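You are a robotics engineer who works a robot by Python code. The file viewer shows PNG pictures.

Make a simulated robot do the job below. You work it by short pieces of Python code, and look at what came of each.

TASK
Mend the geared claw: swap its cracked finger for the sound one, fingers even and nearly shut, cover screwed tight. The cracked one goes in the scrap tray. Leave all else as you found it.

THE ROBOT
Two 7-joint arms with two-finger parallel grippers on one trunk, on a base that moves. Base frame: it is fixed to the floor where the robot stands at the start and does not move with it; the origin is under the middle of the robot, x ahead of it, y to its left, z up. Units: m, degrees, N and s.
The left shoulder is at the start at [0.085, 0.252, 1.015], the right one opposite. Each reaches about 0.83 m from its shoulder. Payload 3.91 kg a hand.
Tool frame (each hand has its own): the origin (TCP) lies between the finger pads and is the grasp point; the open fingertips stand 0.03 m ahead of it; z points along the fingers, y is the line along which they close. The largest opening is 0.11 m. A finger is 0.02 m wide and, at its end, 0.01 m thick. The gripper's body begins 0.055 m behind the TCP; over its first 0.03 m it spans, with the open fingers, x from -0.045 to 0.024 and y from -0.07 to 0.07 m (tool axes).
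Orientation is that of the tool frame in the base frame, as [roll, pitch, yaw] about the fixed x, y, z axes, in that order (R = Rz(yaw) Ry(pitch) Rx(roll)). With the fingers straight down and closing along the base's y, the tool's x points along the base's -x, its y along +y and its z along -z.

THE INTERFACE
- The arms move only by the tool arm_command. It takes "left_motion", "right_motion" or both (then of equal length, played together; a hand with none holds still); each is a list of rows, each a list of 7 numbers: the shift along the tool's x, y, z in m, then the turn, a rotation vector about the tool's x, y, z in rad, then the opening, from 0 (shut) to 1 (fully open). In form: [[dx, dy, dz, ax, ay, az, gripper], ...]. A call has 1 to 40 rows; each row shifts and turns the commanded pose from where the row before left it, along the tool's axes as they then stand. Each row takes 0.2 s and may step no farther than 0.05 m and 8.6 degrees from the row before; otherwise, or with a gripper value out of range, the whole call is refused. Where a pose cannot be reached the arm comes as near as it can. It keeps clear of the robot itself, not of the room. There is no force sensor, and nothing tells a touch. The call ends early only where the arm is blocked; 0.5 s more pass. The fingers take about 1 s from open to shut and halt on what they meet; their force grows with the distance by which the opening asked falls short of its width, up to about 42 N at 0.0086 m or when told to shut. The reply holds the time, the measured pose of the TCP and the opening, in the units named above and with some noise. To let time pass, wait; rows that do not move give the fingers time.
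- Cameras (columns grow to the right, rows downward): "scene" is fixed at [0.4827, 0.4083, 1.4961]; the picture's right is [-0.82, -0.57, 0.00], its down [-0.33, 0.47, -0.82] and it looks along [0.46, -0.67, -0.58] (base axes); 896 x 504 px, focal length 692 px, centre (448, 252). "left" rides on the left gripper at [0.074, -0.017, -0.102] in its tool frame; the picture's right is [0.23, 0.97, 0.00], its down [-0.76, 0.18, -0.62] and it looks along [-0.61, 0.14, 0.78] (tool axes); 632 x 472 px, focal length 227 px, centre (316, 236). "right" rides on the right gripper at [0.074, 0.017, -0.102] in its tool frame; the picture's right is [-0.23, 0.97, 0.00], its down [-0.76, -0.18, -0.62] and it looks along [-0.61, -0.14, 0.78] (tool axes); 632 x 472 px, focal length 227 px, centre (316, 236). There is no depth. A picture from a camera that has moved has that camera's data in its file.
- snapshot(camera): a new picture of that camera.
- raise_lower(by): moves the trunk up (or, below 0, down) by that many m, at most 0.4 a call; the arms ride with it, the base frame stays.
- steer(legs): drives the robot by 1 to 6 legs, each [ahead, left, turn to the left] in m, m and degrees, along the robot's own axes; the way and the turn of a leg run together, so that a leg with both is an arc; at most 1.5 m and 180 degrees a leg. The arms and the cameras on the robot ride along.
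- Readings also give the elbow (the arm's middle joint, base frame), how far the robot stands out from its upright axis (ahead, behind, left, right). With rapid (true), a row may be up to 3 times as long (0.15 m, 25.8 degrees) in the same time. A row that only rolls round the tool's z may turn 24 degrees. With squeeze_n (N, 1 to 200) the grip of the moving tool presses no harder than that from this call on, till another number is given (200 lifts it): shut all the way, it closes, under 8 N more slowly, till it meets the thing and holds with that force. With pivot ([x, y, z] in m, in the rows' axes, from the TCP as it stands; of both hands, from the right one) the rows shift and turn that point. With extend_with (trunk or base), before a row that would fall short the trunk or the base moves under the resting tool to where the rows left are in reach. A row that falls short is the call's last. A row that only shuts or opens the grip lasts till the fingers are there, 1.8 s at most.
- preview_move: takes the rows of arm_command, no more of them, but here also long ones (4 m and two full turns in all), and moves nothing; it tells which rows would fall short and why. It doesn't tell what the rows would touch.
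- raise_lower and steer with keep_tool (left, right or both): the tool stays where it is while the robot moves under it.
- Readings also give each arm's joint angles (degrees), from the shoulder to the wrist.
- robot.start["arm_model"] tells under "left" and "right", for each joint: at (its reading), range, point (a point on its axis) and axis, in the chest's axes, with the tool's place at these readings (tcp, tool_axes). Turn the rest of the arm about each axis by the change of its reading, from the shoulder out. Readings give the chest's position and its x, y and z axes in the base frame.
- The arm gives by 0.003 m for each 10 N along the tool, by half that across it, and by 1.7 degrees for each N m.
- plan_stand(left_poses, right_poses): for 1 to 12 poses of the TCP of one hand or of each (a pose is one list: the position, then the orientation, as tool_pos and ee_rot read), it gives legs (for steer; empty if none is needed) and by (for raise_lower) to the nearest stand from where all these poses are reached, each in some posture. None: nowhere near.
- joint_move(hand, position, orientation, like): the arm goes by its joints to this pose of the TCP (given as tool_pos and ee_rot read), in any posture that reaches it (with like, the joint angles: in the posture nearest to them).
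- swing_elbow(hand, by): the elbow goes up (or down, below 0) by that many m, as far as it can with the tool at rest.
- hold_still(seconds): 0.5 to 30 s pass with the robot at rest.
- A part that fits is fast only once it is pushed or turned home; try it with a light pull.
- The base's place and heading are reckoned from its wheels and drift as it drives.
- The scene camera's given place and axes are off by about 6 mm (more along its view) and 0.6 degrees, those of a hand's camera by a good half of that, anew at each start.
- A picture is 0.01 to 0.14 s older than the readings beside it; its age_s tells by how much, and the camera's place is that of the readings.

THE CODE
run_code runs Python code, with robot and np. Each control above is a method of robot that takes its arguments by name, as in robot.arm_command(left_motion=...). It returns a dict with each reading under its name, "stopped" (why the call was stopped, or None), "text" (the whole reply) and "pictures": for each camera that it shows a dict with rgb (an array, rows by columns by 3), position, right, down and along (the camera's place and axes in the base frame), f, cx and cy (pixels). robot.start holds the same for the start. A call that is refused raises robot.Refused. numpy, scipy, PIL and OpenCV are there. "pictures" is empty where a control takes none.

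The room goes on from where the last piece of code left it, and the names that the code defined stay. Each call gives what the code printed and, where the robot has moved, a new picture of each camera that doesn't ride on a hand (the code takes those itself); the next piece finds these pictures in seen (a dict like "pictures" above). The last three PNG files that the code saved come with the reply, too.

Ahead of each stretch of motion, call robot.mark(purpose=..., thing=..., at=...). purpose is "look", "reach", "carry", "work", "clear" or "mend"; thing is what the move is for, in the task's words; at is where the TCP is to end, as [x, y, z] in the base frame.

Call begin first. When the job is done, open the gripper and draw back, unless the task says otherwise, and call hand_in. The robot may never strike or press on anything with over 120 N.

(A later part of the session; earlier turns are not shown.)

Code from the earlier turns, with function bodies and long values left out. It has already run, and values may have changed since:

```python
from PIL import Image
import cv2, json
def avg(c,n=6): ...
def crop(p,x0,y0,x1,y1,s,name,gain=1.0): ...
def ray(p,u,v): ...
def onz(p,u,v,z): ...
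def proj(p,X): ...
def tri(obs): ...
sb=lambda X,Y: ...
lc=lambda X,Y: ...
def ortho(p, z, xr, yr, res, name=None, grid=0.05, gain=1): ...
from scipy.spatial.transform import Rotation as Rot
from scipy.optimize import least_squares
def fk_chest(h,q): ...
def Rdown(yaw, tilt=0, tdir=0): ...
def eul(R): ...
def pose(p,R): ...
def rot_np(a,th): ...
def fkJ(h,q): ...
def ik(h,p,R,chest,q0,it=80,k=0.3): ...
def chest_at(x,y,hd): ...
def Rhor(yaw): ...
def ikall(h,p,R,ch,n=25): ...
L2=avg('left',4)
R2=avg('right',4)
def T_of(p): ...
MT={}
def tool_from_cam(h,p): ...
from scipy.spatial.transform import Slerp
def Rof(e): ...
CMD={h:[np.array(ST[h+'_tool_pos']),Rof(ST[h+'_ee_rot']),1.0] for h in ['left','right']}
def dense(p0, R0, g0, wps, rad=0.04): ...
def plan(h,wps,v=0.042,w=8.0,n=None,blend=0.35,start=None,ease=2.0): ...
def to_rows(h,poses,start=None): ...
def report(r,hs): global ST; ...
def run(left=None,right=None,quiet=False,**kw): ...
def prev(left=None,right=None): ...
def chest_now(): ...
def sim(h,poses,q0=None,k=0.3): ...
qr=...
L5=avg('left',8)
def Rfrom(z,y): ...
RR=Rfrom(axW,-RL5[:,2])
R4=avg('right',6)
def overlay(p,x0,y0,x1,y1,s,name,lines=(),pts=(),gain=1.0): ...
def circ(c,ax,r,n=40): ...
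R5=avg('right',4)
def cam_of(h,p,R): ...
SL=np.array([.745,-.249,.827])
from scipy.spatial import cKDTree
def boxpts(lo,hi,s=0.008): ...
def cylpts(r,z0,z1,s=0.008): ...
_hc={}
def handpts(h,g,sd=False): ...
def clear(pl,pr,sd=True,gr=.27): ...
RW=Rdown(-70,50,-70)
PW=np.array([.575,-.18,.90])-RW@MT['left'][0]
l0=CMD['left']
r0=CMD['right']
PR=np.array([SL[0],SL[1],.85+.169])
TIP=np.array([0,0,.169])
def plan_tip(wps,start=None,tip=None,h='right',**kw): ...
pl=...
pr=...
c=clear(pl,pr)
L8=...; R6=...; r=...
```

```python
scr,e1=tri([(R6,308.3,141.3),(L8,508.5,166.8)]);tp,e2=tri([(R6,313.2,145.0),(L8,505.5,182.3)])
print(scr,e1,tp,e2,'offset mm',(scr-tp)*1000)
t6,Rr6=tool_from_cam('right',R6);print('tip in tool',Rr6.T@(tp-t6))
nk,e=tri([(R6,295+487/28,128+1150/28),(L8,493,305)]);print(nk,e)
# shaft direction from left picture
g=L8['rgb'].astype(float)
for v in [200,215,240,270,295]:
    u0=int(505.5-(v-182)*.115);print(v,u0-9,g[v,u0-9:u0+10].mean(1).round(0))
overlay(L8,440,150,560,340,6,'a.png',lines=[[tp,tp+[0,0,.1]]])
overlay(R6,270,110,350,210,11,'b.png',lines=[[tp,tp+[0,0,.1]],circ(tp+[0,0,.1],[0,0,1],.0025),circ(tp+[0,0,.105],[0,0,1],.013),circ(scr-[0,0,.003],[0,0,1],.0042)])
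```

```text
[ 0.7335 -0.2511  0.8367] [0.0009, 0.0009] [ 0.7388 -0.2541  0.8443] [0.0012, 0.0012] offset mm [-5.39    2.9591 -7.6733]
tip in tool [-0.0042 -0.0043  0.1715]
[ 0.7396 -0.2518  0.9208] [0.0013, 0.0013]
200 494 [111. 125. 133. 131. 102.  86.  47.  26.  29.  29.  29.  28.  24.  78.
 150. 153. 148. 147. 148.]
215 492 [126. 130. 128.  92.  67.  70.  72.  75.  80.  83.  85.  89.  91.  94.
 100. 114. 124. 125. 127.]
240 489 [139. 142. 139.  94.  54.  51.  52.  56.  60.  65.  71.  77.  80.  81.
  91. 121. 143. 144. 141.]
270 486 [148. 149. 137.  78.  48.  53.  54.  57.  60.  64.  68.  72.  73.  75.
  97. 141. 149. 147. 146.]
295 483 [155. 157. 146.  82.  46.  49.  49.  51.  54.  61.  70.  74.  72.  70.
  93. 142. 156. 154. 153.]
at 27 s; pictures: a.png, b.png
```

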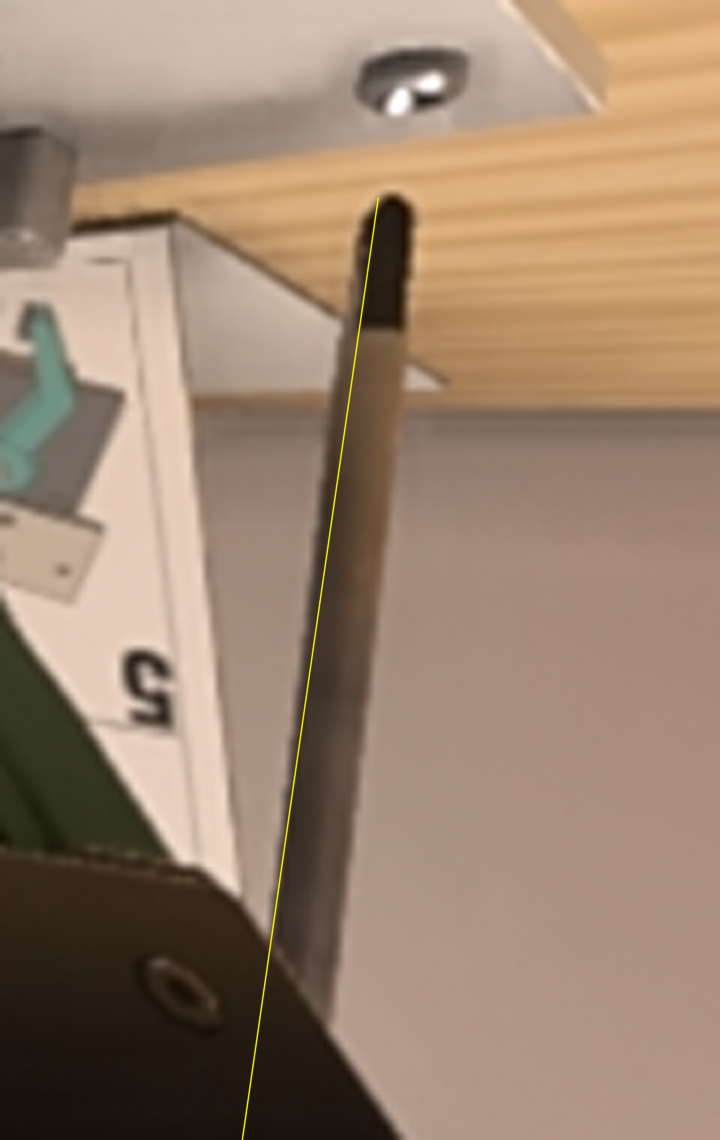

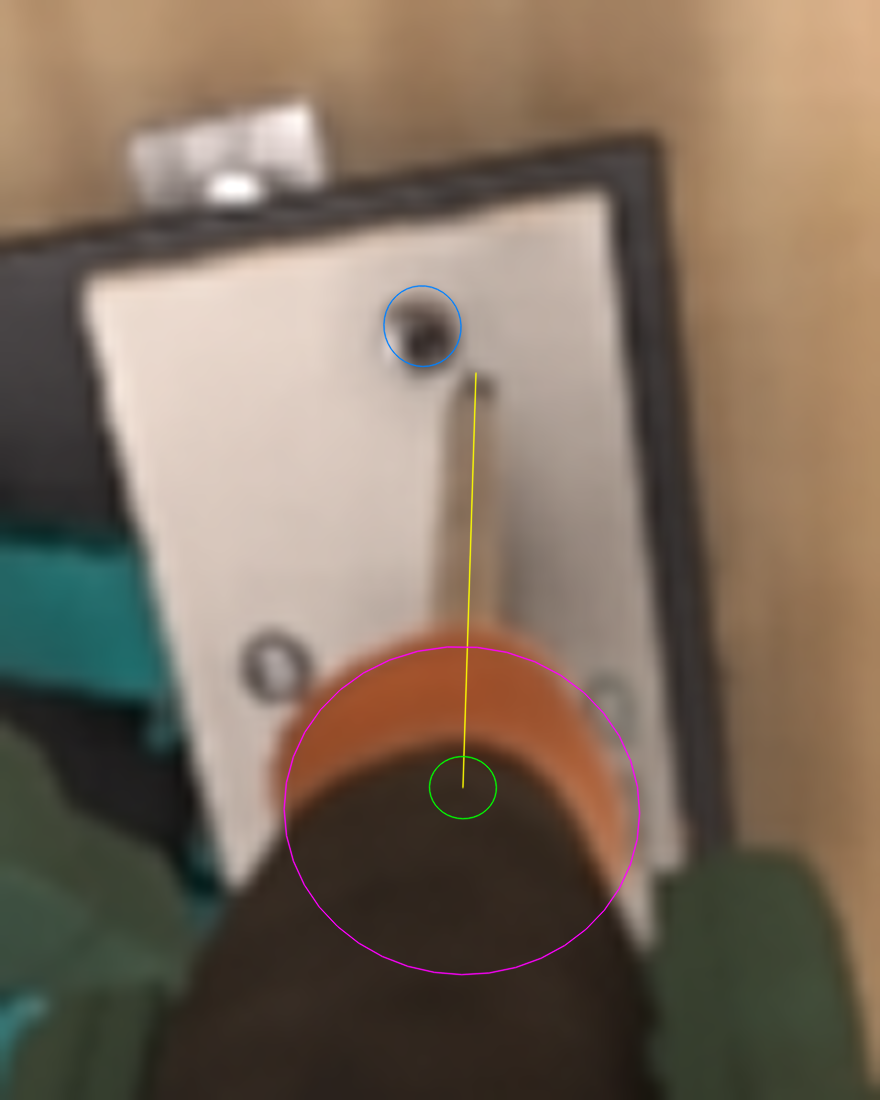

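```python
OBS={}
def addobs(name,h,p,x0,y0,s,**pts):
    OBS.setdefault(name,dict(h=h,p=p,pts={}))
    for k,(X,Y) in pts.items(): OBS[name]['pts'][k]=(x0+X/s,y0+Y/s,0.3 if s>=5 else 0.6)
addobs('L2','left',L2,200,0,8,PR=(371,700),PL=(590,762),CFR=(108,550),CFL=(848,752),CBR=(118,908),CBL=(790,1078),SR=(165,793),SL=(760,952))
addobs('L2','left',L2,0,0,2,H1=(293,170),H2=(241,158),HS1=(338,178),HS2=(214,146),G=(924,102),KL=(467,380),KF=(466,505))
addobs('R2','right',R2,480,0,8,PR=(659,665),PL=(958,596),CFR=(355,652),CBR=(243,1048),CBL=(1133,856),SR=(355,895),SL=(1150,718))
addobs('R2','right',R2,0,0,2,H1=(829,277),H2=(782,287),HS1=(862,264),HS2=(743,290),KL=(962,412),KR=(551,485))
addobs('L5','left',L5,140,40,8,PL=(424,437),PR=(308,539),CFL=(477,180),CBL=(1015,550),CFR=(102,580),SL=(788,477),H1=(298,708),H2=(248,746))
addobs('L5','left',L5,0,0,2,KL=(616,301),KR=(416,346),KF=(725,370))
addobs('R4','right',R4,60,0,6,PR=(487,130),PL=(775,293),CBR=(36,273),CBL=(990,685),CFL=(1052,372),SR=(146,143),SL=(962,544))
addobs('R4','right',R4,0,0,2,G=(719,143),KL=(181,414),KF=(161,668))
addobs('R5','right',R5,0,0,2,PL=(215,90),SL=(335,218),CFL=(380,130),CBL=(355,287),G=(739,153))
addobs('R6','right',R6,270,110,11,CFL=(82,277),CBL=(608,188),PL=(277,668),SL=(421,335))
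addobs('R6','right',R6,0,0,2,KL=(861,358),KF=(1116,324))
addobs('L8','left',L8,285,150,11,PR=(1117,232),SR=(975,398),CFR=(632,268),H1=(422,289),H2=(277,322),HS1=(548,163))
addobs('L8','left',L8,0,0,2,PL=(865,321),CFL=(1018,261),CBL=(1081,336),SL=(1017,327),KL=(938,374),KR=(627,408),KF=(1027,428))
CAL={'left':np.zeros(8),'right':np.zeros(8)}
def corr(h,p,c=None,dv=None):
    c=CAL[h] if c is None else c
    t,Rt=tool_from_cam(h,p)
    if dv is not None: t=t+dv[:3];Rt=Rot.from_rotvec(dv[3:]).as_matrix()@Rt
    o=t+Rt@(MT[h][0]+c[:3]);R=Rt@Rot.from_rotvec(c[3:6]).as_matrix()@MT[h][1]
    q=dict(p);q.update(position=o,right=R[:,0],down=R[:,1],along=R[:,2],f=p['f']*(1+c[6]),k1=c[7],tool=(t,Rt));return q
def projd(p,X):
    uv=proj(p,X);d=(uv-[p['cx'],p['cy']])/p['f'];r2=(d**2).sum(-1,keepdims=True)
    return uv+p.get('k1',0)*r2*d*p['f']
def BA(fsig=1e-5,ksig=1e-5,verbose=True,vs=(.0007,.08)):
    views=list(OBS);names=sorted({k for v in OBS.values() for k in v['pts']})
    names=[n for n in names if sum(n in v['pts'] for v in OBS.values())>=2]
    X0=np.array([tri([(v['p'],*v['pts'][n][:2]) for v in OBS.values() if n in v['pts']])[0] for n in names])
    ms=np.r_[[.003]*3,[np.radians(.35)]*3,fsig,ksig];vsg=np.r_[[vs[0]]*3,[np.radians(vs[1])]*3]
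    def unpack(x): return {'left':x[:8]*ms,'right':x[8:16]*ms},x[16:16+6*len(views)].reshape(-1,6)*vsg,X0+x[16+6*len(views):].reshape(-1,3)*1e-3
    def res(x,det=False):
        c,dv,X=unpack(x);out=[x[:16+6*len(views)]];D={}
        for i,vn in enumerate(views):
            v=OBS[vn];q=corr(v['h'],v['p'],c[v['h']],dv[i]);ks=[k for k in v['pts'] if k in names]
            o=np.array([v['pts'][k] for k in ks]);e=projd(q,X[[names.index(k) for k in ks]])-o[:,:2]
            out.append((e/o[:,2:]).ravel());D[vn]=(ks,e,q)
        return D if det else np.concatenate(out)
    s=least_squares(res,np.zeros(16+6*len(views)+3*len(names)),loss='soft_l1',f_scale=2.5)
    c,dv,X=unpack(s.x);D=res(s.x,True)
    cov=np.linalg.inv(s.jac.T@s.jac);sd=np.sqrt(np.diag(cov))
    if verbose:
        print('cost',s.cost,'n',len(s.fun)-len(s.x))
        for j,h in enumerate(c): print(h,(c[h][:3]*1e3).round(1),np.degrees(c[h][3:6]).round(2),c[h][6:],'sd',(sd[8*j:8*j+3]*3).round(1),(sd[8*j+3:8*j+6]*.35).round(2))
        for i,vn in enumerate(views):
            ks,e,q=D[vn];print(vn,(dv[i,:3]*1e3).round(1),np.degrees(dv[i,3:]).round(2),'rms %.2f'%np.sqrt((e**2).mean()),[(k,x.round(1).tolist()) for k,x in zip(ks,e) if np.abs(x).max()>.8])
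        for n,x in zip(names,X): print(n,x)
    return c,dict(zip(names,X)),{k:D[k][2] for k in D}
c,LM,CV=BA()
c2,LM2,CV2=BA(.02,.03)
```

```text
cost 38.98359380337189 n 98
left [ 1.7  0.6 -3.9] [-0.16  0.16  0.21] [ 0. -0.] sd [1.4 0.9 1. ] [0.11 0.15 0.13]
right [ 3.6  5.3 -4.6] [-0.07  0.17  0.3 ] [ 0. -0.] sd [1.  0.8 1.2] [0.11 0.16 0.11]
L2 [ 0.1 -0.  -0.7] [ 0.01 -0.01 -0.01] rms 0.27 []
R2 [ 0.2 -0.2 -0.3] [-0.07  0.   -0.02] rms 0.20 []
L5 [-0.1  0.2  0.3] [-0.   -0.    0.01] rms 0.27 []
R4 [ 0.3 -0.3  0.2] [-0.01  0.01  0.03] rms 0.29 []
R5 [-0.6 -0.2  0.5] [ 0.    0.03 -0.05] rms 0.48 []
R6 [ 0.2 -0.  -0.1] [-0.01 -0.05  0.03] rms 0.34 []
L8 [-0.2  0.6  0.1] [ 0.02  0.01 -0.  ] rms 0.36 [('CBL', [1.1, 0.5])]
CBL [ 0.7611 -0.2394  0.8314]
CBR [ 0.7506 -0.3712  0.8319]
CFL [ 0.7034 -0.235   0.8312]
CFR [ 0.6932 -0.3663  0.8309]
G [ 0.6162 -0.0135  0.7912]
H1 [ 0.7351 -0.4858  0.7967]
H2 [ 0.7323 -0.5228  0.7963]
HS1 [ 0.7366 -0.458   0.7851]
HS2 [ 0.73   -0.55    0.7832]
KF [ 1.0952 -0.3802  0.7834]
KL [ 0.9077 -0.3646  0.7839]
KR [ 0.8744 -0.7832  0.7847]
PL [ 0.7118 -0.282   0.8318]
PR [ 0.7086 -0.3219  0.8318]
SL [ 0.7385 -0.248   0.8333]
SR [ 0.7295 -0.3596  0.8334]
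cost 35.436582683072594 n 98
left [ 2.1  0.4 -4.2] [-0.13  0.22  0.17] [ 0.0049 -0.0031] sd [1.5 0.9 1.2] [0.12 0.16 0.13]
right [ 4.6  5.2 -5.3] [-0.11  0.21  0.27] [ 0.0079 -0.0004] sd [1.4 0.8 1.5] [0.12 0.17 0.13]
L2 [ 0.  -0.  -0.6] [ 0.01 -0.01 -0.01] rms 0.23 []
R2 [ 0.2 -0.1 -0.3] [-0.05 -0.01 -0.02] rms 0.19 []
L5 [-0.   0.3  0.2] [-0.01  0.02 -0.02] rms 0.25 []
R4 [ 0.3 -0.5  0.2] [-0.02  0.02  0.03] rms 0.27 []
R5 [-0.6 -0.   0.3] [ 0.    0.02 -0.04] rms 0.42 []
R6 [ 0.3 -0.   0. ] [-0.01 -0.04  0.04] rms 0.30 []
L8 [-0.2  0.4  0.2] [ 0.03 -0.    0.02] rms 0.34 [('CBL', [0.9, 0.6])]
CBL [ 0.761  -0.2394  0.8311]
CBR [ 0.7504 -0.3715  0.8315]
CFL [ 0.7033 -0.235   0.8308]
CFR [ 0.6929 -0.3665  0.8306]
G [ 0.6154 -0.0121  0.7887]
H1 [ 0.735  -0.4862  0.7964]
H2 [ 0.7322 -0.5232  0.796 ]
HS1 [ 0.7365 -0.4584  0.7848]
HS2 [ 0.7296 -0.5503  0.7837]
KF [ 1.0939 -0.3796  0.7833]
KL [ 0.9074 -0.3646  0.7833]
KR [ 0.8743 -0.7823  0.7842]
PL [ 0.7116 -0.2821  0.8315]
PR [ 0.7084 -0.3221  0.8315]
SL [ 0.7383 -0.248   0.8329]
SR [ 0.7293 -0.3598  0.8331]
at 27 s; pictures: none, as the robot has not moved
```

```python
CAL=c
def fing_lines(q,w):
    t,R=q['tool'];out=[]
    for s in (1,-1):
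        out.append(np.array([[.01,s*w/2,-.03],[.01,s*w/2,.03],[-.01,s*w/2,.03],[-.01,s*w/2,-.03]])@R.T+t)
    return out
ims=[]
for h,p,w,boxes in [('left',L2,.1103,[(190,155,250,215),(370,195,430,255)]),('right',R2,.110,[(195,200,255,260),(380,162,440,222)])]:
    q=corr(h,p);row=[]
    for b in boxes: row.append(overlay(q,*b,10,None,lines=fing_lines(q,w)+fing_lines(corr(h,p,np.zeros(8)),w)[:0],gain=1.5))
    ims.append(np.hstack(row))
Image.fromarray(np.vstack(ims)).save('a.png')
q6=corr('right',R6);q8=corr('left',L8)
scr,e1=tri([(q6,308.3,141.3),(q8,508.5,166.8)]);tp,e2=tri([(q6,313.2,145.0),(q8,505.5,182.3)])
print(scr,e1,tp,e2,'offset mm',(scr-tp)*1000);print('tip in tool',Rr6.T@(tp-t6))
```

```text
[ 0.7381 -0.2485  0.8358] [0.0004, 0.0004] [ 0.7435 -0.2515  0.8438] [0.0006, 0.0006] offset mm [-5.4643  3.041  -7.9457]
tip in tool [-0.0016  0.0004  0.172 ]
at 27 s; pictures: a.png
```

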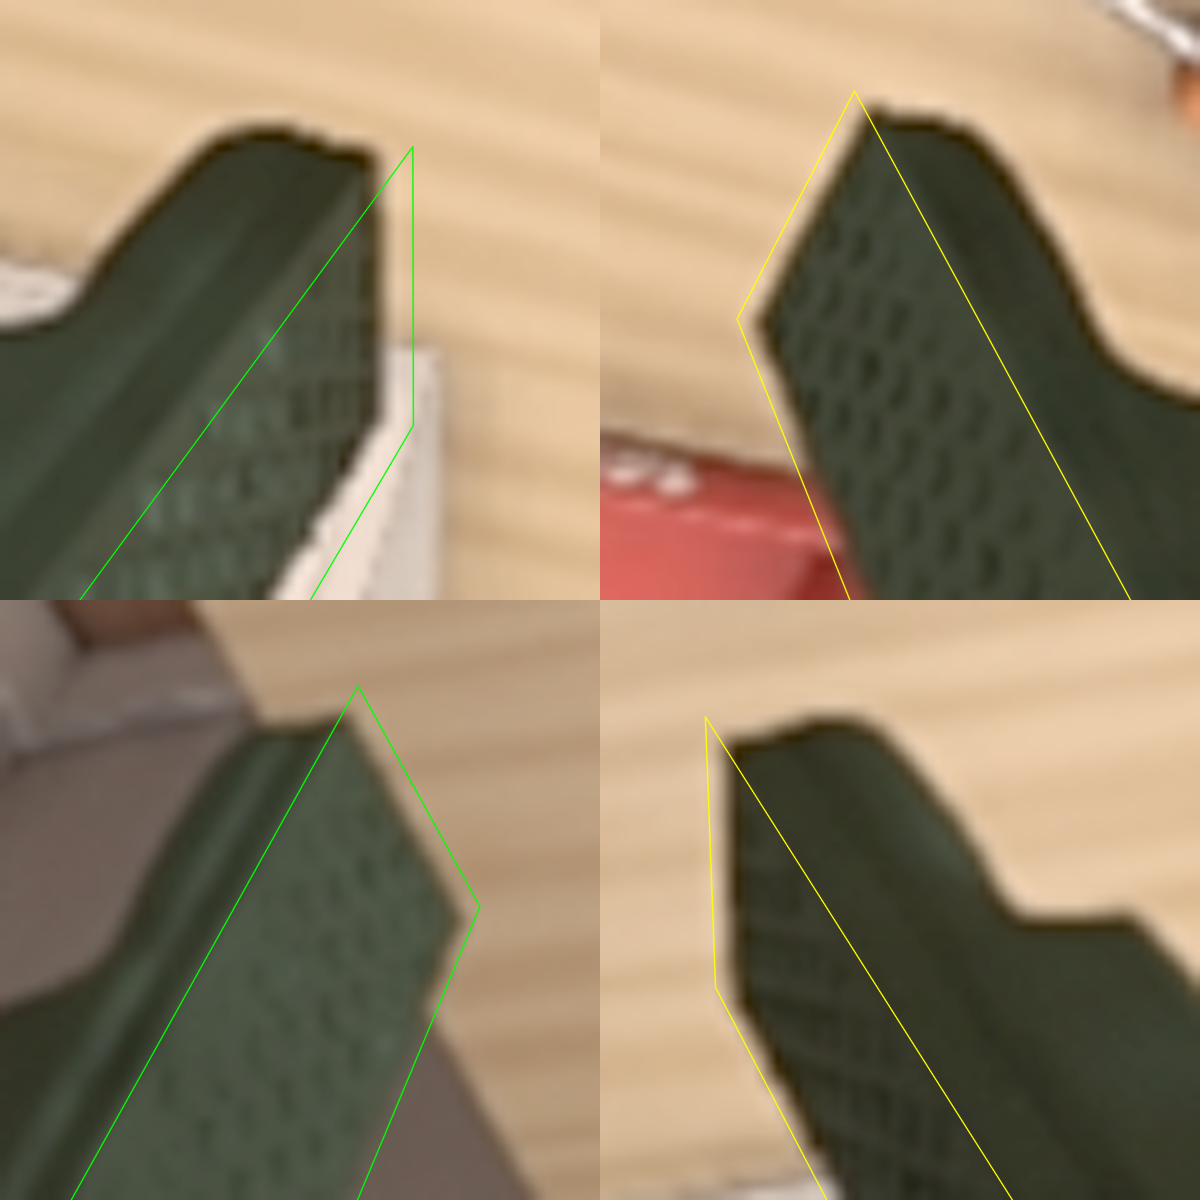

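```python
FT={'left':(np.array([[.01,-.0551,.03],[-.01,-.0551,.03],[.01,.0551,.03],[-.01,.0551,.03]]),np.array([[227.8,170.5],[228.3,197.0],[397.2,205.5],[385.7,227.2]])),
    'right':(np.array([[.01,-.055,.03],[-.01,-.055,.03],[.01,.055,.03],[-.01,.055,.03]]),np.array([[229.7,211.8],[241.3,232.0],[392.7,176.2],[393.5,201.5]]))}
def toolcam(h,c=None):
    c=CAL[h] if c is None else c
    R=Rot.from_rotvec(c[3:6]).as_matrix()@MT[h][1]
    return dict(position=MT[h][0]+c[:3],right=R[:,0],down=R[:,1],along=R[:,2],f=226.8*(1+c[6]),cx=316.,cy=236.,k1=c[7])
def BA(fsig=1e-5,ksig=1e-5,verbose=True,vs=(.0007,.08)):
    views=list(OBS);names=sorted({k for v in OBS.values() for k in v['pts']})
    names=[n for n in names if sum(n in v['pts'] for v in OBS.values())>=2]
    X0=np.array([tri([(v['p'],*v['pts'][n][:2]) for v in OBS.values() if n in v['pts']])[0] for n in names])
    ms=np.r_[[.003]*3,[np.radians(.35)]*3,fsig,ksig];vsg=np.r_[[vs[0]]*3,[np.radians(vs[1])]*3]
    def unpack(x): return {'left':x[:8]*ms,'right':x[8:16]*ms},x[16:16+6*len(views)].reshape(-1,6)*vsg,X0+x[16+6*len(views):].reshape(-1,3)*1e-3
    def res(x,det=False):
        c,dv,X=unpack(x);out=[x[:16+6*len(views)]];D={}
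        for h in FT: out.append((projd(toolcam(h,c[h]),FT[h][0])-FT[h][1]).ravel()/.7)
        for i,vn in enumerate(views):
            v=OBS[vn];q=corr(v['h'],v['p'],c[v['h']],dv[i]);ks=[k for k in v['pts'] if k in names]
            o=np.array([v['pts'][k] for k in ks]);e=projd(q,X[[names.index(k) for k in ks]])-o[:,:2]
            out.append((e/o[:,2:]).ravel());D[vn]=(ks,e,q)
        return D if det else np.concatenate(out)
    s=least_squares(res,np.zeros(16+6*len(views)+3*len(names)),loss='soft_l1',f_scale=2.5)
    c,dv,X=unpack(s.x);D=res(s.x,True)
    if verbose:
        print('cost',s.cost,'n',len(s.fun)-len(s.x))
        for j,h in enumerate(c): print(h,(c[h][:3]*1e3).round(1),np.degrees(c[h][3:6]).round(2),c[h][6:],'ft',(projd(toolcam(h,c[h]),FT[h][0])-FT[h][1]).round(1).tolist())
        for i,vn in enumerate(views):
            ks,e,q=D[vn];print(vn,(dv[i,:3]*1e3).round(1),np.degrees(dv[i,3:]).round(2),'rms %.2f'%np.sqrt((e**2).mean()),[(k,x.round(1).tolist()) for k,x in zip(ks,e) if np.abs(x).max()>.8])
        for n,x in zip(names,X): print(n,x)
    return c,dict(zip(names,X)),{k:D[k][2] for k in D}
CAL,LM,CV=BA()
q6=CV['R6'];q8=CV['L8']
scr,e1=tri([(q6,308.3,141.3),(q8,508.5,166.8)]);tp,e2=tri([(q6,313.2,145.0),(q8,505.5,182.3)])
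print(scr,e1,tp,e2,'offset mm',(scr-tp)*1000);print('tip in tool',q6['tool'][1].T@(tp-q6['tool'][0]))
```

```text
cost 61.89551867542059 n 114
left [ 0.5  1.2 -1.3] [-0.13  0.28  0.23] [ 0. -0.] ft [[1.3, -0.7], [1.1, 1.2], [-0.8, -0.7], [-1.3, 0.8]]
right [ 3.5  4.8 -2.1] [-0.13  0.17  0.28] [ 0. -0.] ft [[0.4, -1.5], [1.1, 0.6], [-0.6, -1.2], [-0.5, 0.9]]
L2 [ 0.1 -0.3 -0.7] [-0.01 -0.02 -0.  ] rms 0.28 []
R2 [0.5 0.6 0. ] [-0.   -0.   -0.03] rms 0.21 []
L5 [-1.3  0.4  0. ] [0.01 0.   0.01] rms 0.26 []
R4 [ 0.8 -0.9  0.2] [-0.04 -0.    0.03] rms 0.29 []
R5 [-0.1 -1.   0.5] [-0.02  0.01 -0.03] rms 0.51 [('CFL', [0.4, 0.8])]
R6 [ 0.3 -0.3 -0.1] [-0.02 -0.04  0.03] rms 0.32 []
L8 [-0.4  2.4  0.1] [ 0.04  0.01 -0.01] rms 0.39 [('CBL', [1.3, 0.5])]
CBL [ 0.761  -0.2394  0.831 ]
CBR [ 0.7506 -0.3706  0.8309]
CFL [ 0.7038 -0.235   0.8308]
CFR [ 0.6935 -0.3657  0.83  ]
G [ 0.6168 -0.0148  0.7909]
H1 [ 0.7352 -0.4849  0.7957]
H2 [ 0.7324 -0.5218  0.7951]
HS1 [ 0.7368 -0.4572  0.7841]
HS2 [ 0.7302 -0.5491  0.782 ]
KF [ 1.0935 -0.3795  0.7825]
KL [ 0.9069 -0.364   0.7832]
KR [ 0.8742 -0.7817  0.7828]
PL [ 0.7121 -0.2817  0.8312]
PR [ 0.7088 -0.3215  0.8311]
SL [ 0.7385 -0.248   0.8328]
SR [ 0.7297 -0.359   0.8325]
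[ 0.7385 -0.2483  0.8352] [0.0005, 0.0005] [ 0.744  -0.2514  0.8431] [0.0007, 0.0007] offset mm [-5.4121  3.0211 -7.9194]
tip in tool [-0.001   0.0005  0.1726]
at 27 s; pictures: none, as the robot has not moved
```

```python
TIP=np.array([-.001,.0005,.1726])
def shift(h,d,n=2,g=None,dyaw=0):
    p,R,g0=CMD[h];d=np.array(d,float)
    return [(p+d*(i+1)/n,R,g0 if g is None else g) for i in range(n)]
robot.mark(purpose='reach',thing='left cover screw',at=(CMD['right'][0]+[-.0054,.003,-.012]).tolist())
r=run(right=shift('right',[-.0054,.003,-.0054],2))
def both(n=4):
    global Ln,Rn,ql,qr
    Ln=avg('left',n);Rn=avg('right',n);ql=corr('left',Ln);qr=corr('right',Rn)
    t,R=qr['tool'];print('tip by right cam pose',t+R@TIP)
def zoom(X,name='a.png',half=(20,16),s=(16,20),lines=(),pts=(),gain=1.0):
    out=[]
    for q,hf,sc in zip((ql,qr),half,s):
        u,v=np.round(proj(q,X)).astype(int);x0,y0=max(0,u-hf),max(0,v-hf)
        out.append(overlay(q,x0,y0,x0+2*hf,y0+2*hf,sc,None,lines=lines,pts=pts,gain=gain));print('crop',x0,y0,'scale',sc)
    H=max(o.shape[0] for o in out);out=[np.pad(o,((0,H-o.shape[0]),(0,0),(0,0))) for o in out]
    Image.fromarray(np.hstack(out)).save(name)
both();zoom(scr)
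```

```text
t 27.4 right [ 0.7399 -0.2476  1.0112] [180.0, 0.2, 90.1] w 0.029 err mm [ 0.3 -1.6 -0.4] deg [-0.2 -0.   0.1] q [123.  15. -83.  94.  96. -98. 166.] stopped None
tip by right cam pose [ 0.7396 -0.2474  0.8378]
crop 492 146 scale 16
crop 297 129 scale 20
at 27 s; pictures: scene, a.png
```

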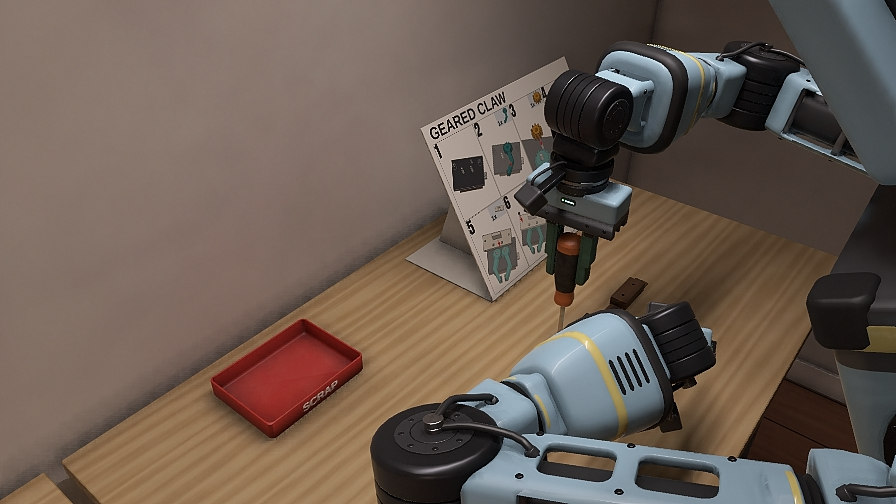

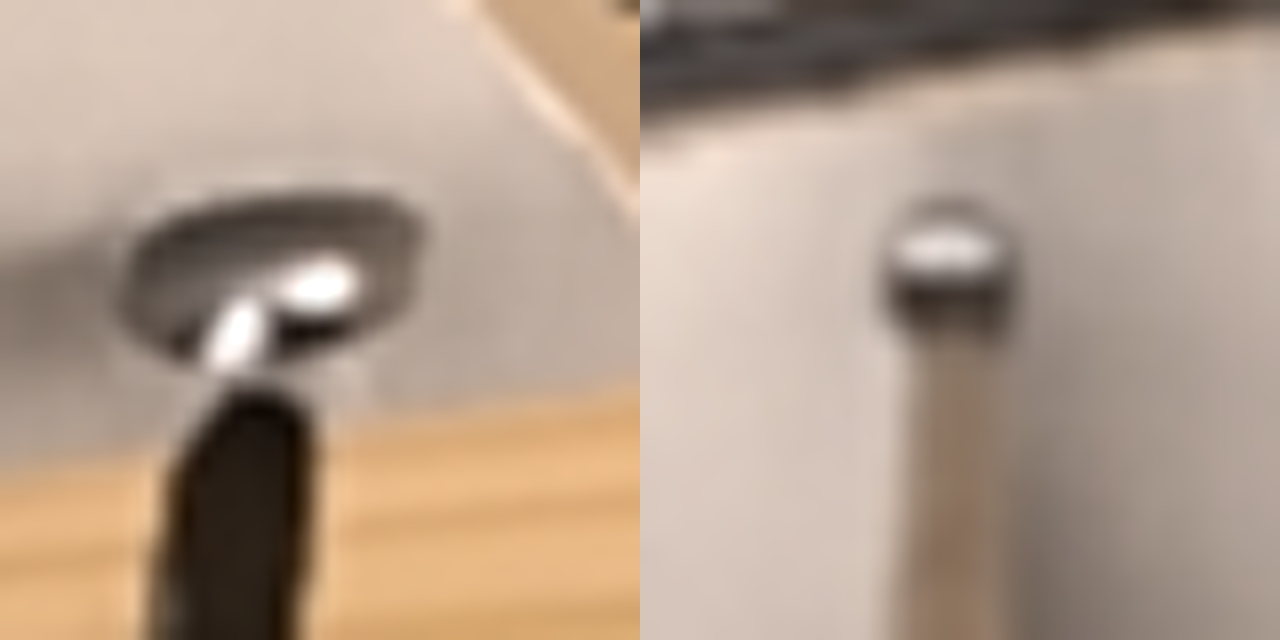

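```python
Lpre=Ln
r=run(right=shift('right',[0,0,-.007],2))
both();zoom(scr+[0,0,.004],half=(22,16),s=(15,20))
def strip(q,xy,z0,z1,hw=.008,res=.0001):
    # picture rectified onto the upright plane through xy, facing the camera; top = z1
    d=np.array([xy[0],xy[1],0])-np.array([q['position'][0],q['position'][1],0]);d/=np.linalg.norm(d);e=np.array([d[1],-d[0],0])
    zs=np.arange(z1,z0,-res)-res/2;ss=np.arange(-hw,hw,res)+res/2
    X=np.array([xy[0],xy[1],0])+ss[None,:,None]*e+zs[:,None,None]*np.array([0,0,1.])
    uv=proj(q,X)-.5
    return cv2.remap(q['rgb'],uv[...,0].astype(np.float32),uv[...,1].astype(np.float32),cv2.INTER_CUBIC)
def strips(qs,xy,z0,z1,name,hw=.008,res=.00005,gain=1.2):
    out=[]
    for q in qs:
        im=strip(q,xy,z0,z1,hw,res);im=np.ascontiguousarray(np.clip(255*(im/255.)**(1/gain),0,255).astype(np.uint8))
        for z in np.arange(np.ceil(z0*1000),z1*1000):
            rr=int(round((z1-z/1000)/res));cv2.line(im,(0,rr),(16 if z%5==0 else 7,rr),(255,255,0),1)
            if z%5==0: cv2.putText(im,'%d'%z,(18,rr+4),0,.4,(255,255,0),1)
        c_=im.shape[1]//2
        for rr in range(0,im.shape[0],20): im[rr:rr+2,c_]=(0,255,0)
        out.append(im)
    Image.fromarray(np.hstack(out)).save(name)
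def lq(p):
    q=dict(CV['L8']);q['rgb']=p['rgb'];return q
strips([lq(L8),lq(Lpre),lq(Ln)],scr,.826,.862,'b.png')
```

```text
t 28.1 right [ 0.7383 -0.2472  1.0082] [179.9, 0.4, 90.0] w 0.029 err mm [-1.3 -1.2  3.6] deg [-0.4 -0.1  0. ] q [123.  14. -84.  94.  95. -97. 166.] stopped None
tip by right cam pose [ 0.7397 -0.248   0.8347]
crop 490 151 scale 15
crop 296 130 scale 20
at 28 s; pictures: scene, a.png, b.png
```

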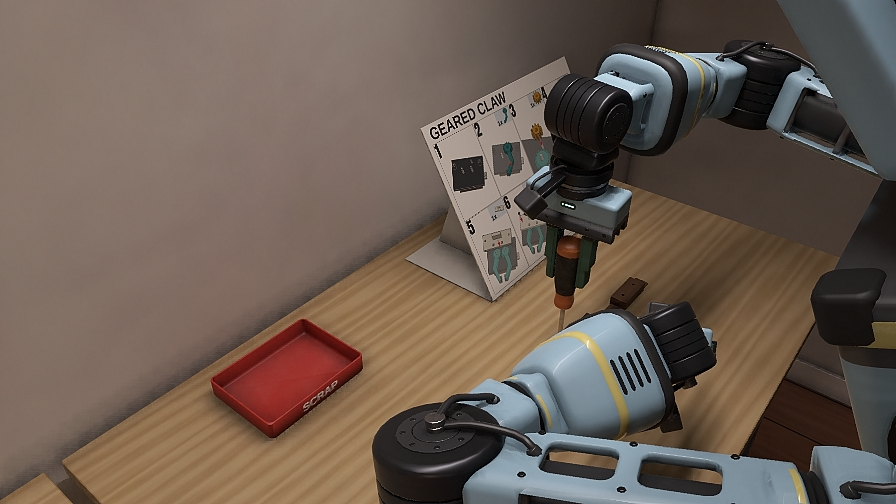

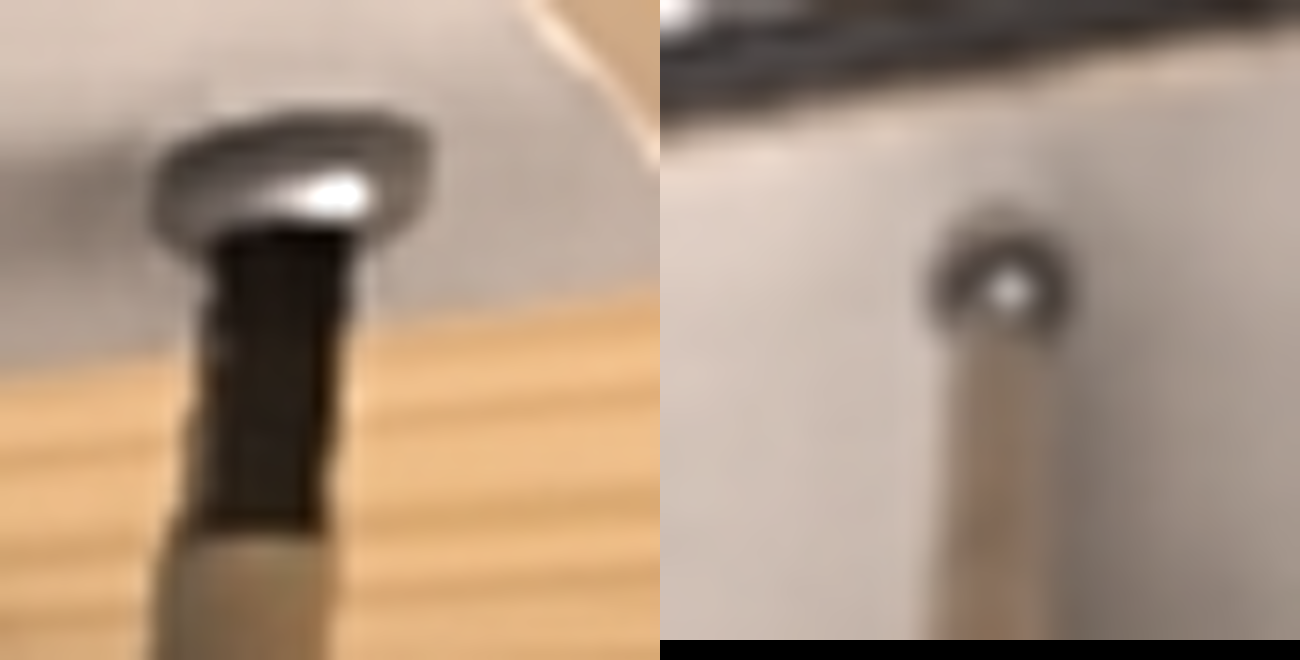

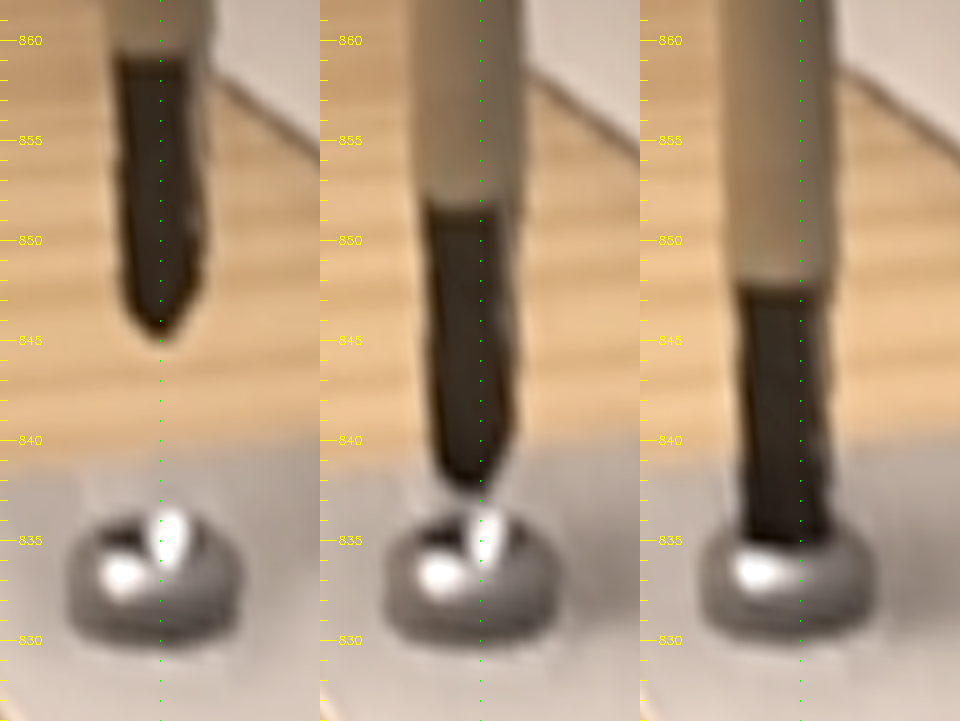

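```python
def roll(deg,dz=0,step=22,start=None):
    p,R,g=start or CMD['right'];n=int(np.ceil(abs(deg)/step-1e-9))
    return [(p+np.array([0,0,dz*(i+1)/n]),R@Rot.from_euler('z',-deg*(i+1)/n,degrees=True).as_matrix(),g) for i in range(n)]
prev(right=roll(330))
Lseat=Ln
robot.mark(purpose='work',thing='left cover screw (unscrew)',at=CMD['right'][0].tolist())
r=run(right=roll(176))
both();zoom(scr+[0,0,.004],half=(22,16),s=(15,20))
strips([lq(Lpre),lq(Lseat),lq(Ln)],scr,.826,.862,'b.png')
```

```text
15 rows: every row is in reach
t 30.2 right [ 0.7393 -0.2479  1.0069] [-179.9, -0.9, -94.0] w 0.029 err mm [-0.3 -1.9  2.3] deg [-0.9  -0.04  0.  ] q [ 120.   14.  -81.   94.   92. -100.  -10.] stopped None
tip by right cam pose [ 0.7382 -0.2484  0.8335]
crop 490 151 scale 15
crop 297 130 scale 20
at 30 s; pictures: scene, a.png, b.png
```

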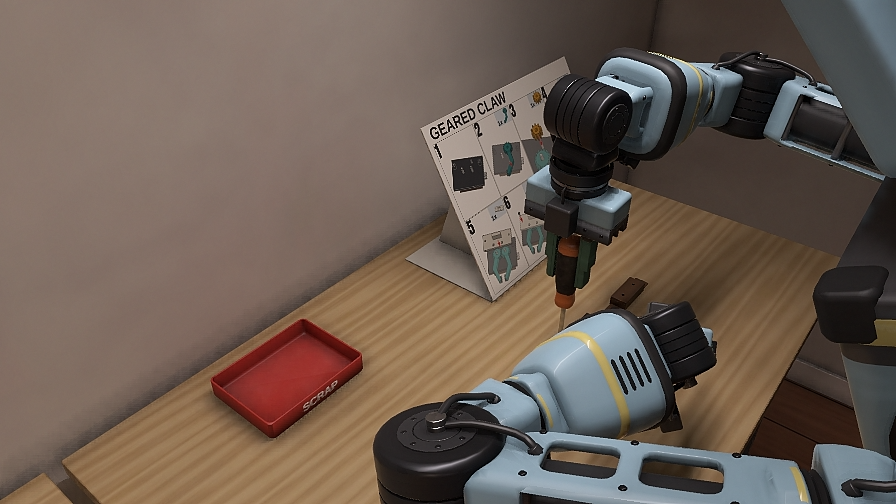

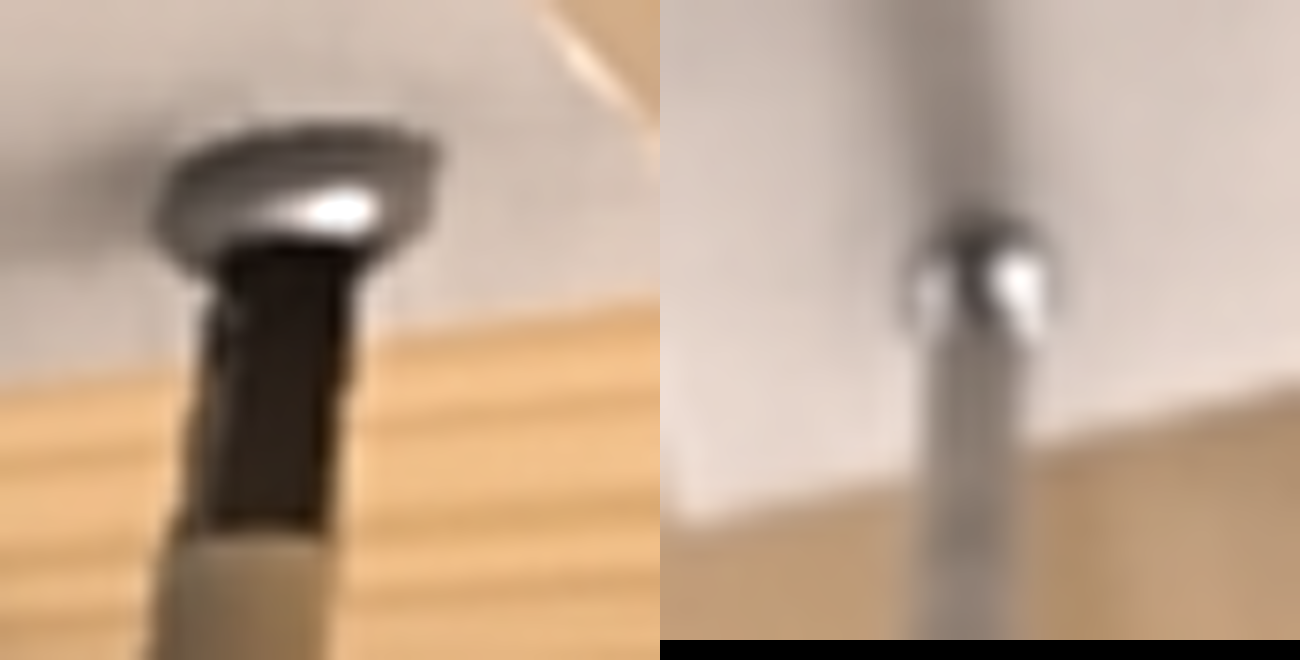

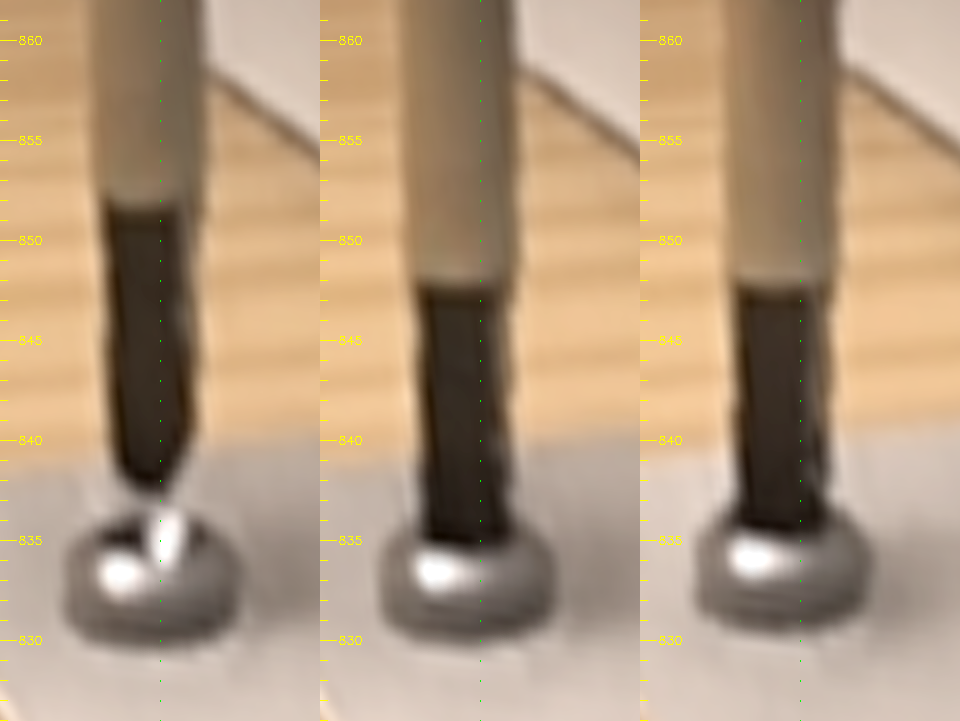

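```python
Lhalf=Ln
r=run(right=roll(156))
both()
def gray(p): return cv2.cvtColor(p['rgb'],cv2.COLOR_RGB2GRAY).astype(np.float32)
def regshift(p,ref=None,boxes=((400,40,560,150),(300,100,470,200),(520,150,560,200))):
    ref=L8 if ref is None else ref
    m=np.zeros((472,632),np.uint8)
    for b in boxes: m[b[1]:b[3],b[0]:b[2]]=1
    f=lambda g:(lambda a:a-cv2.GaussianBlur(a,(0,0),3))(np.log(g+15))
    W=np.eye(2,3,dtype=np.float32)
    cc,W=cv2.findTransformECC(f(gray(ref)),f(gray(p)),W,cv2.MOTION_EUCLIDEAN,(3,100,1e-6),m,3)
    return W,cc
def lq(p):
    W,cc=regshift(p);q=dict(CV['L8']);q['rgb']=cv2.warpAffine(p['rgb'],W,(632,472),flags=cv2.INTER_CUBIC|cv2.WARP_INVERSE_MAP);print('reg',(W@[508,165,1]-[508,165]).round(2),round(cc,2));return q
strips([lq(Lpre),lq(Lseat),lq(Lhalf),lq(Ln)],scr,.826,.856,'b.png',hw=.007,res=.00004)
```

```text
t 32.1 right [ 0.7407 -0.2467  1.0068] [-179.9, 0.4, 61.8] w 0.029 err mm [ 1.1 -0.7  2.2] deg [-0.31  0.28 -0.2 ] q [ 119.   14.  -79.   94.   92. -101. -166.] stopped None
tip by right cam pose [ 0.7383 -0.2467  0.8338]
reg [ 0.13 -0.02] 0.99
reg [0.49 0.42] 0.97
reg [0.88 0.73] 0.96
reg [0.62 0.19] 0.97
at 32 s; pictures: scene, b.png
```

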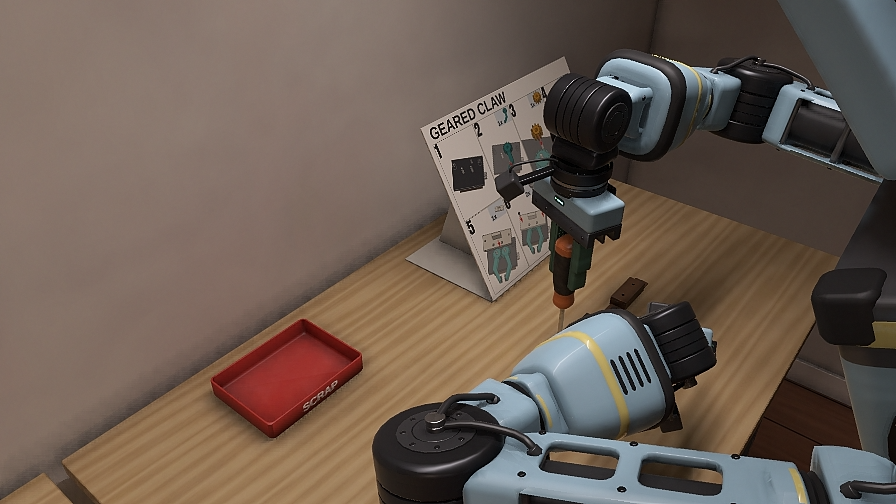

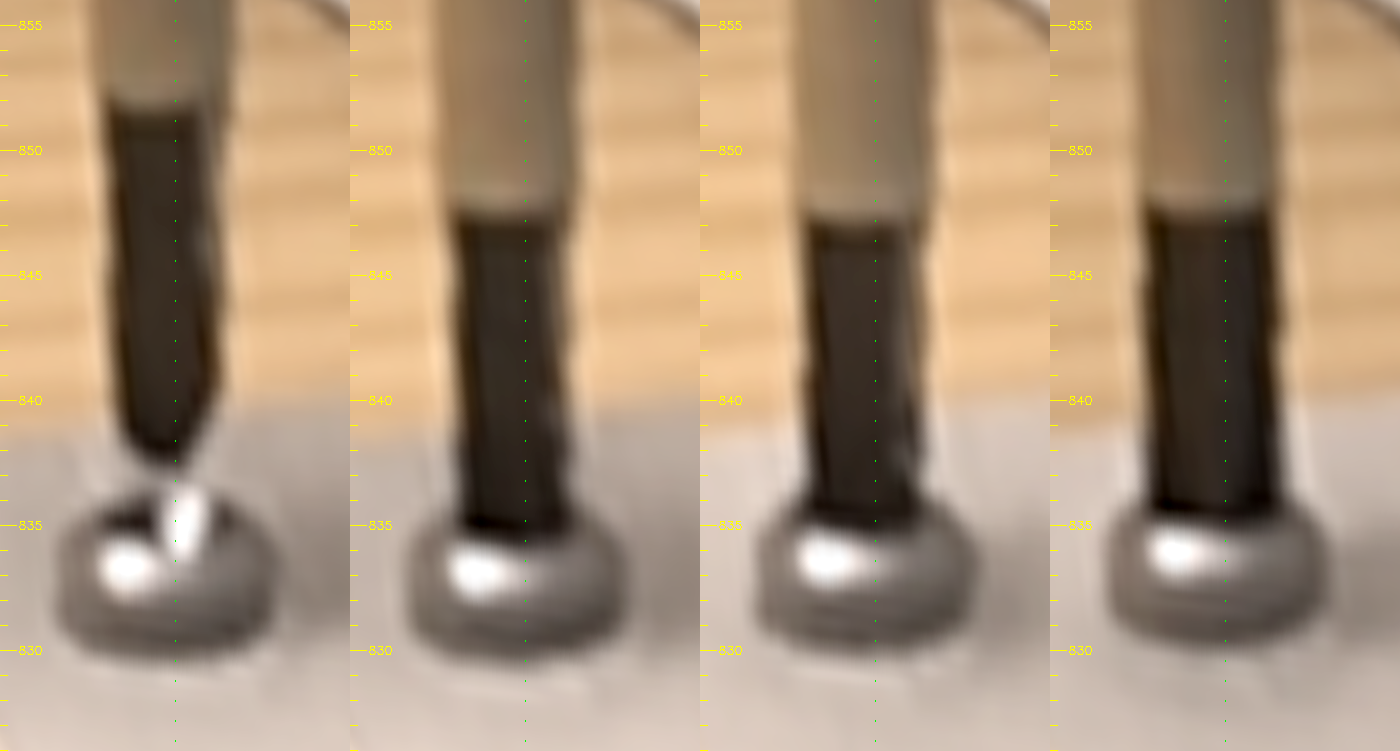

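```python
turned=332
def stroke(sign=1,rise=.00055,lift=.0075,deg=270):
    # from lifted state: wind back, seat, turn, lift
    a=roll(-sign*deg,step=22.6);p,R,g=a[-1]
    b=[(p-[0,0,lift*.6],R,g),(p-[0,0,lift],R,g)]
    c_=roll(sign*deg,step=22.6,start=b[-1])
    return a+b+c_
HIST=[]
r=run(right=shift('right',[0,0,.008],2),quiet=True)
Lup=avg('left',3)
r=run(right=stroke())
turned+=270;Ldn=avg('left',3)
r=run(right=shift('right',[0,0,.008],2),quiet=True)
Lup2=avg('left',3)
strips([lq(Lpre),lq(Lup),lq(Ldn),lq(Lup2)],scr,.826,.856,'b.png',hw=.007,res=.00004)
```

```text
t 38.6 right [ 0.7392 -0.2465  1.0081] [179.8, 0.2, 61.9] w 0.029 err mm [-0.4 -0.5  3. ] deg [-0.27 -0.08 -0.1 ] q [ 118.   14.  -79.   94.   92. -101. -165.] stopped None
reg [ 0.13 -0.02] 0.99
reg [ 0.31 -0.52] 0.97
reg [ 0.57 -0.39] 0.97
reg [ 0.3  -0.38] 0.97
at 39 s; pictures: scene, b.png
```

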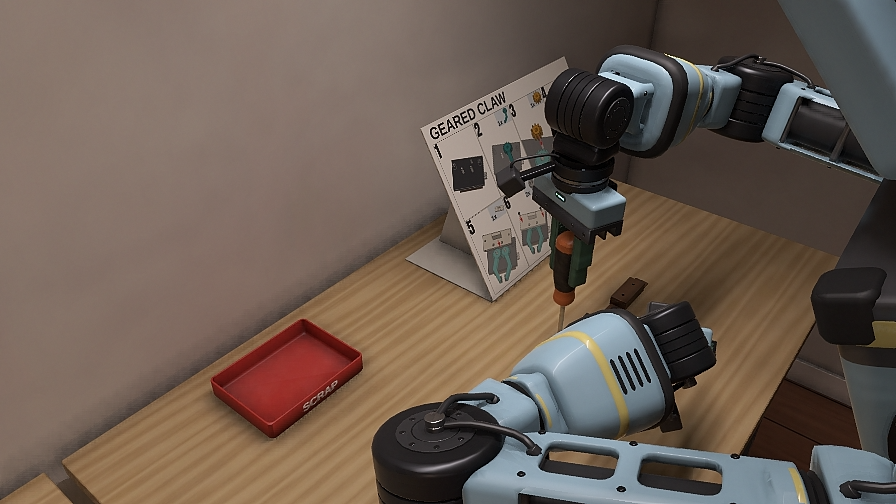

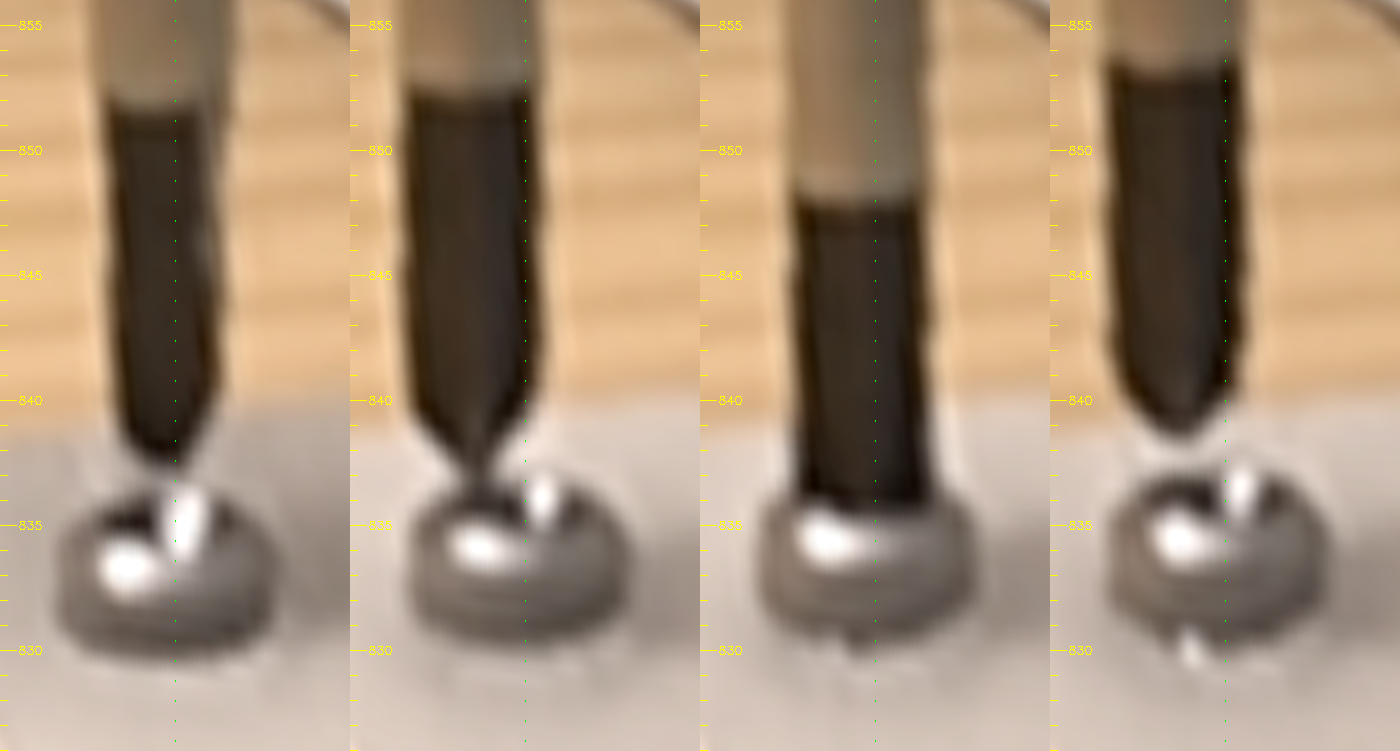

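```python
def lq(p,verbose=False):
    W,cc=regshift(p);q=dict(CV['L8']);q['rgb']=cv2.warpAffine(p['rgb'],W,(632,472),flags=cv2.INTER_CUBIC|cv2.WARP_INVERSE_MAP);return q
def sgray(q,xy,z0,z1,hw=.007,res=.0001): return cv2.cvtColor(strip(q,xy,z0,z1,hw,res),cv2.COLOR_RGB2GRAY).astype(np.float32)
TM=sgray(lq(Lup),scr,.8312,.8352,.0055)
def headz(q,xy=None,tm=None,z0=.828,z1=.85,zt=.8352):
    g=sgray(q,scr if xy is None else xy,z0,z1,.008);m=cv2.matchTemplate(g,TM if tm is None else tm,cv2.TM_CCOEFF_NORMED)
    i,j=np.unravel_index(m.argmax(),m.shape);return round((z1-i*.0001-zt)*1000,2),round((j-(m.shape[1]-1)/2)*.1,2),round(float(m.max()),2)
print([headz(lq(p)) for p in (Lpre,Lup,Ldn,Lup2)])
prevz=headz(lq(Lup2))[0];qs=[lq(Lup2)]
first=True
for k in range(4):
    pl=stroke()
    if first: pl=pl[:12]+[(p+[-.0003,-.0008,0],R,g) for p,R,g in pl[12:]];first=False
    p,R,g=pl[-1];pl+=[(p+[0,0,.004],R,g),(p+[0,0,.008],R,g)]
    r=run(right=pl,quiet=True);turned+=270
    q=lq(avg('left',2));qs.append(q);hz=headz(q);print(turned,hz,r['right_tool_pos'],r['stopped'])
    if r['stopped'] or not(.25<hz[0]-prevz<1.2) or hz[2]<.7: break
    prevz=hz[0]
strips(qs,scr,.826,.856,'b.png',hw=.007,res=.00005)
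```

```text
[(np.float64(-0.8), np.float64(-0.1), 0.88), (np.float64(-0.0), np.float64(0.0), 1.0), (np.float64(0.3), np.float64(-0.1), 0.97), (np.float64(0.3), np.float64(0.0), 0.98)]
872 (np.float64(0.9), np.float64(-0.1), 0.97) [0.7391, -0.248, 1.0141] None
1142 (np.float64(1.5), np.float64(-0.1), 0.97) [0.7394, -0.2478, 1.0136] None
1412 (np.float64(2.3), np.float64(-0.1), 0.96) [0.7395, -0.2459, 1.0138] None
1682 (np.float64(2.8), np.float64(-0.1), 0.96) [0.7373, -0.2466, 1.0147] None
at 63 s; pictures: scene, b.png
```

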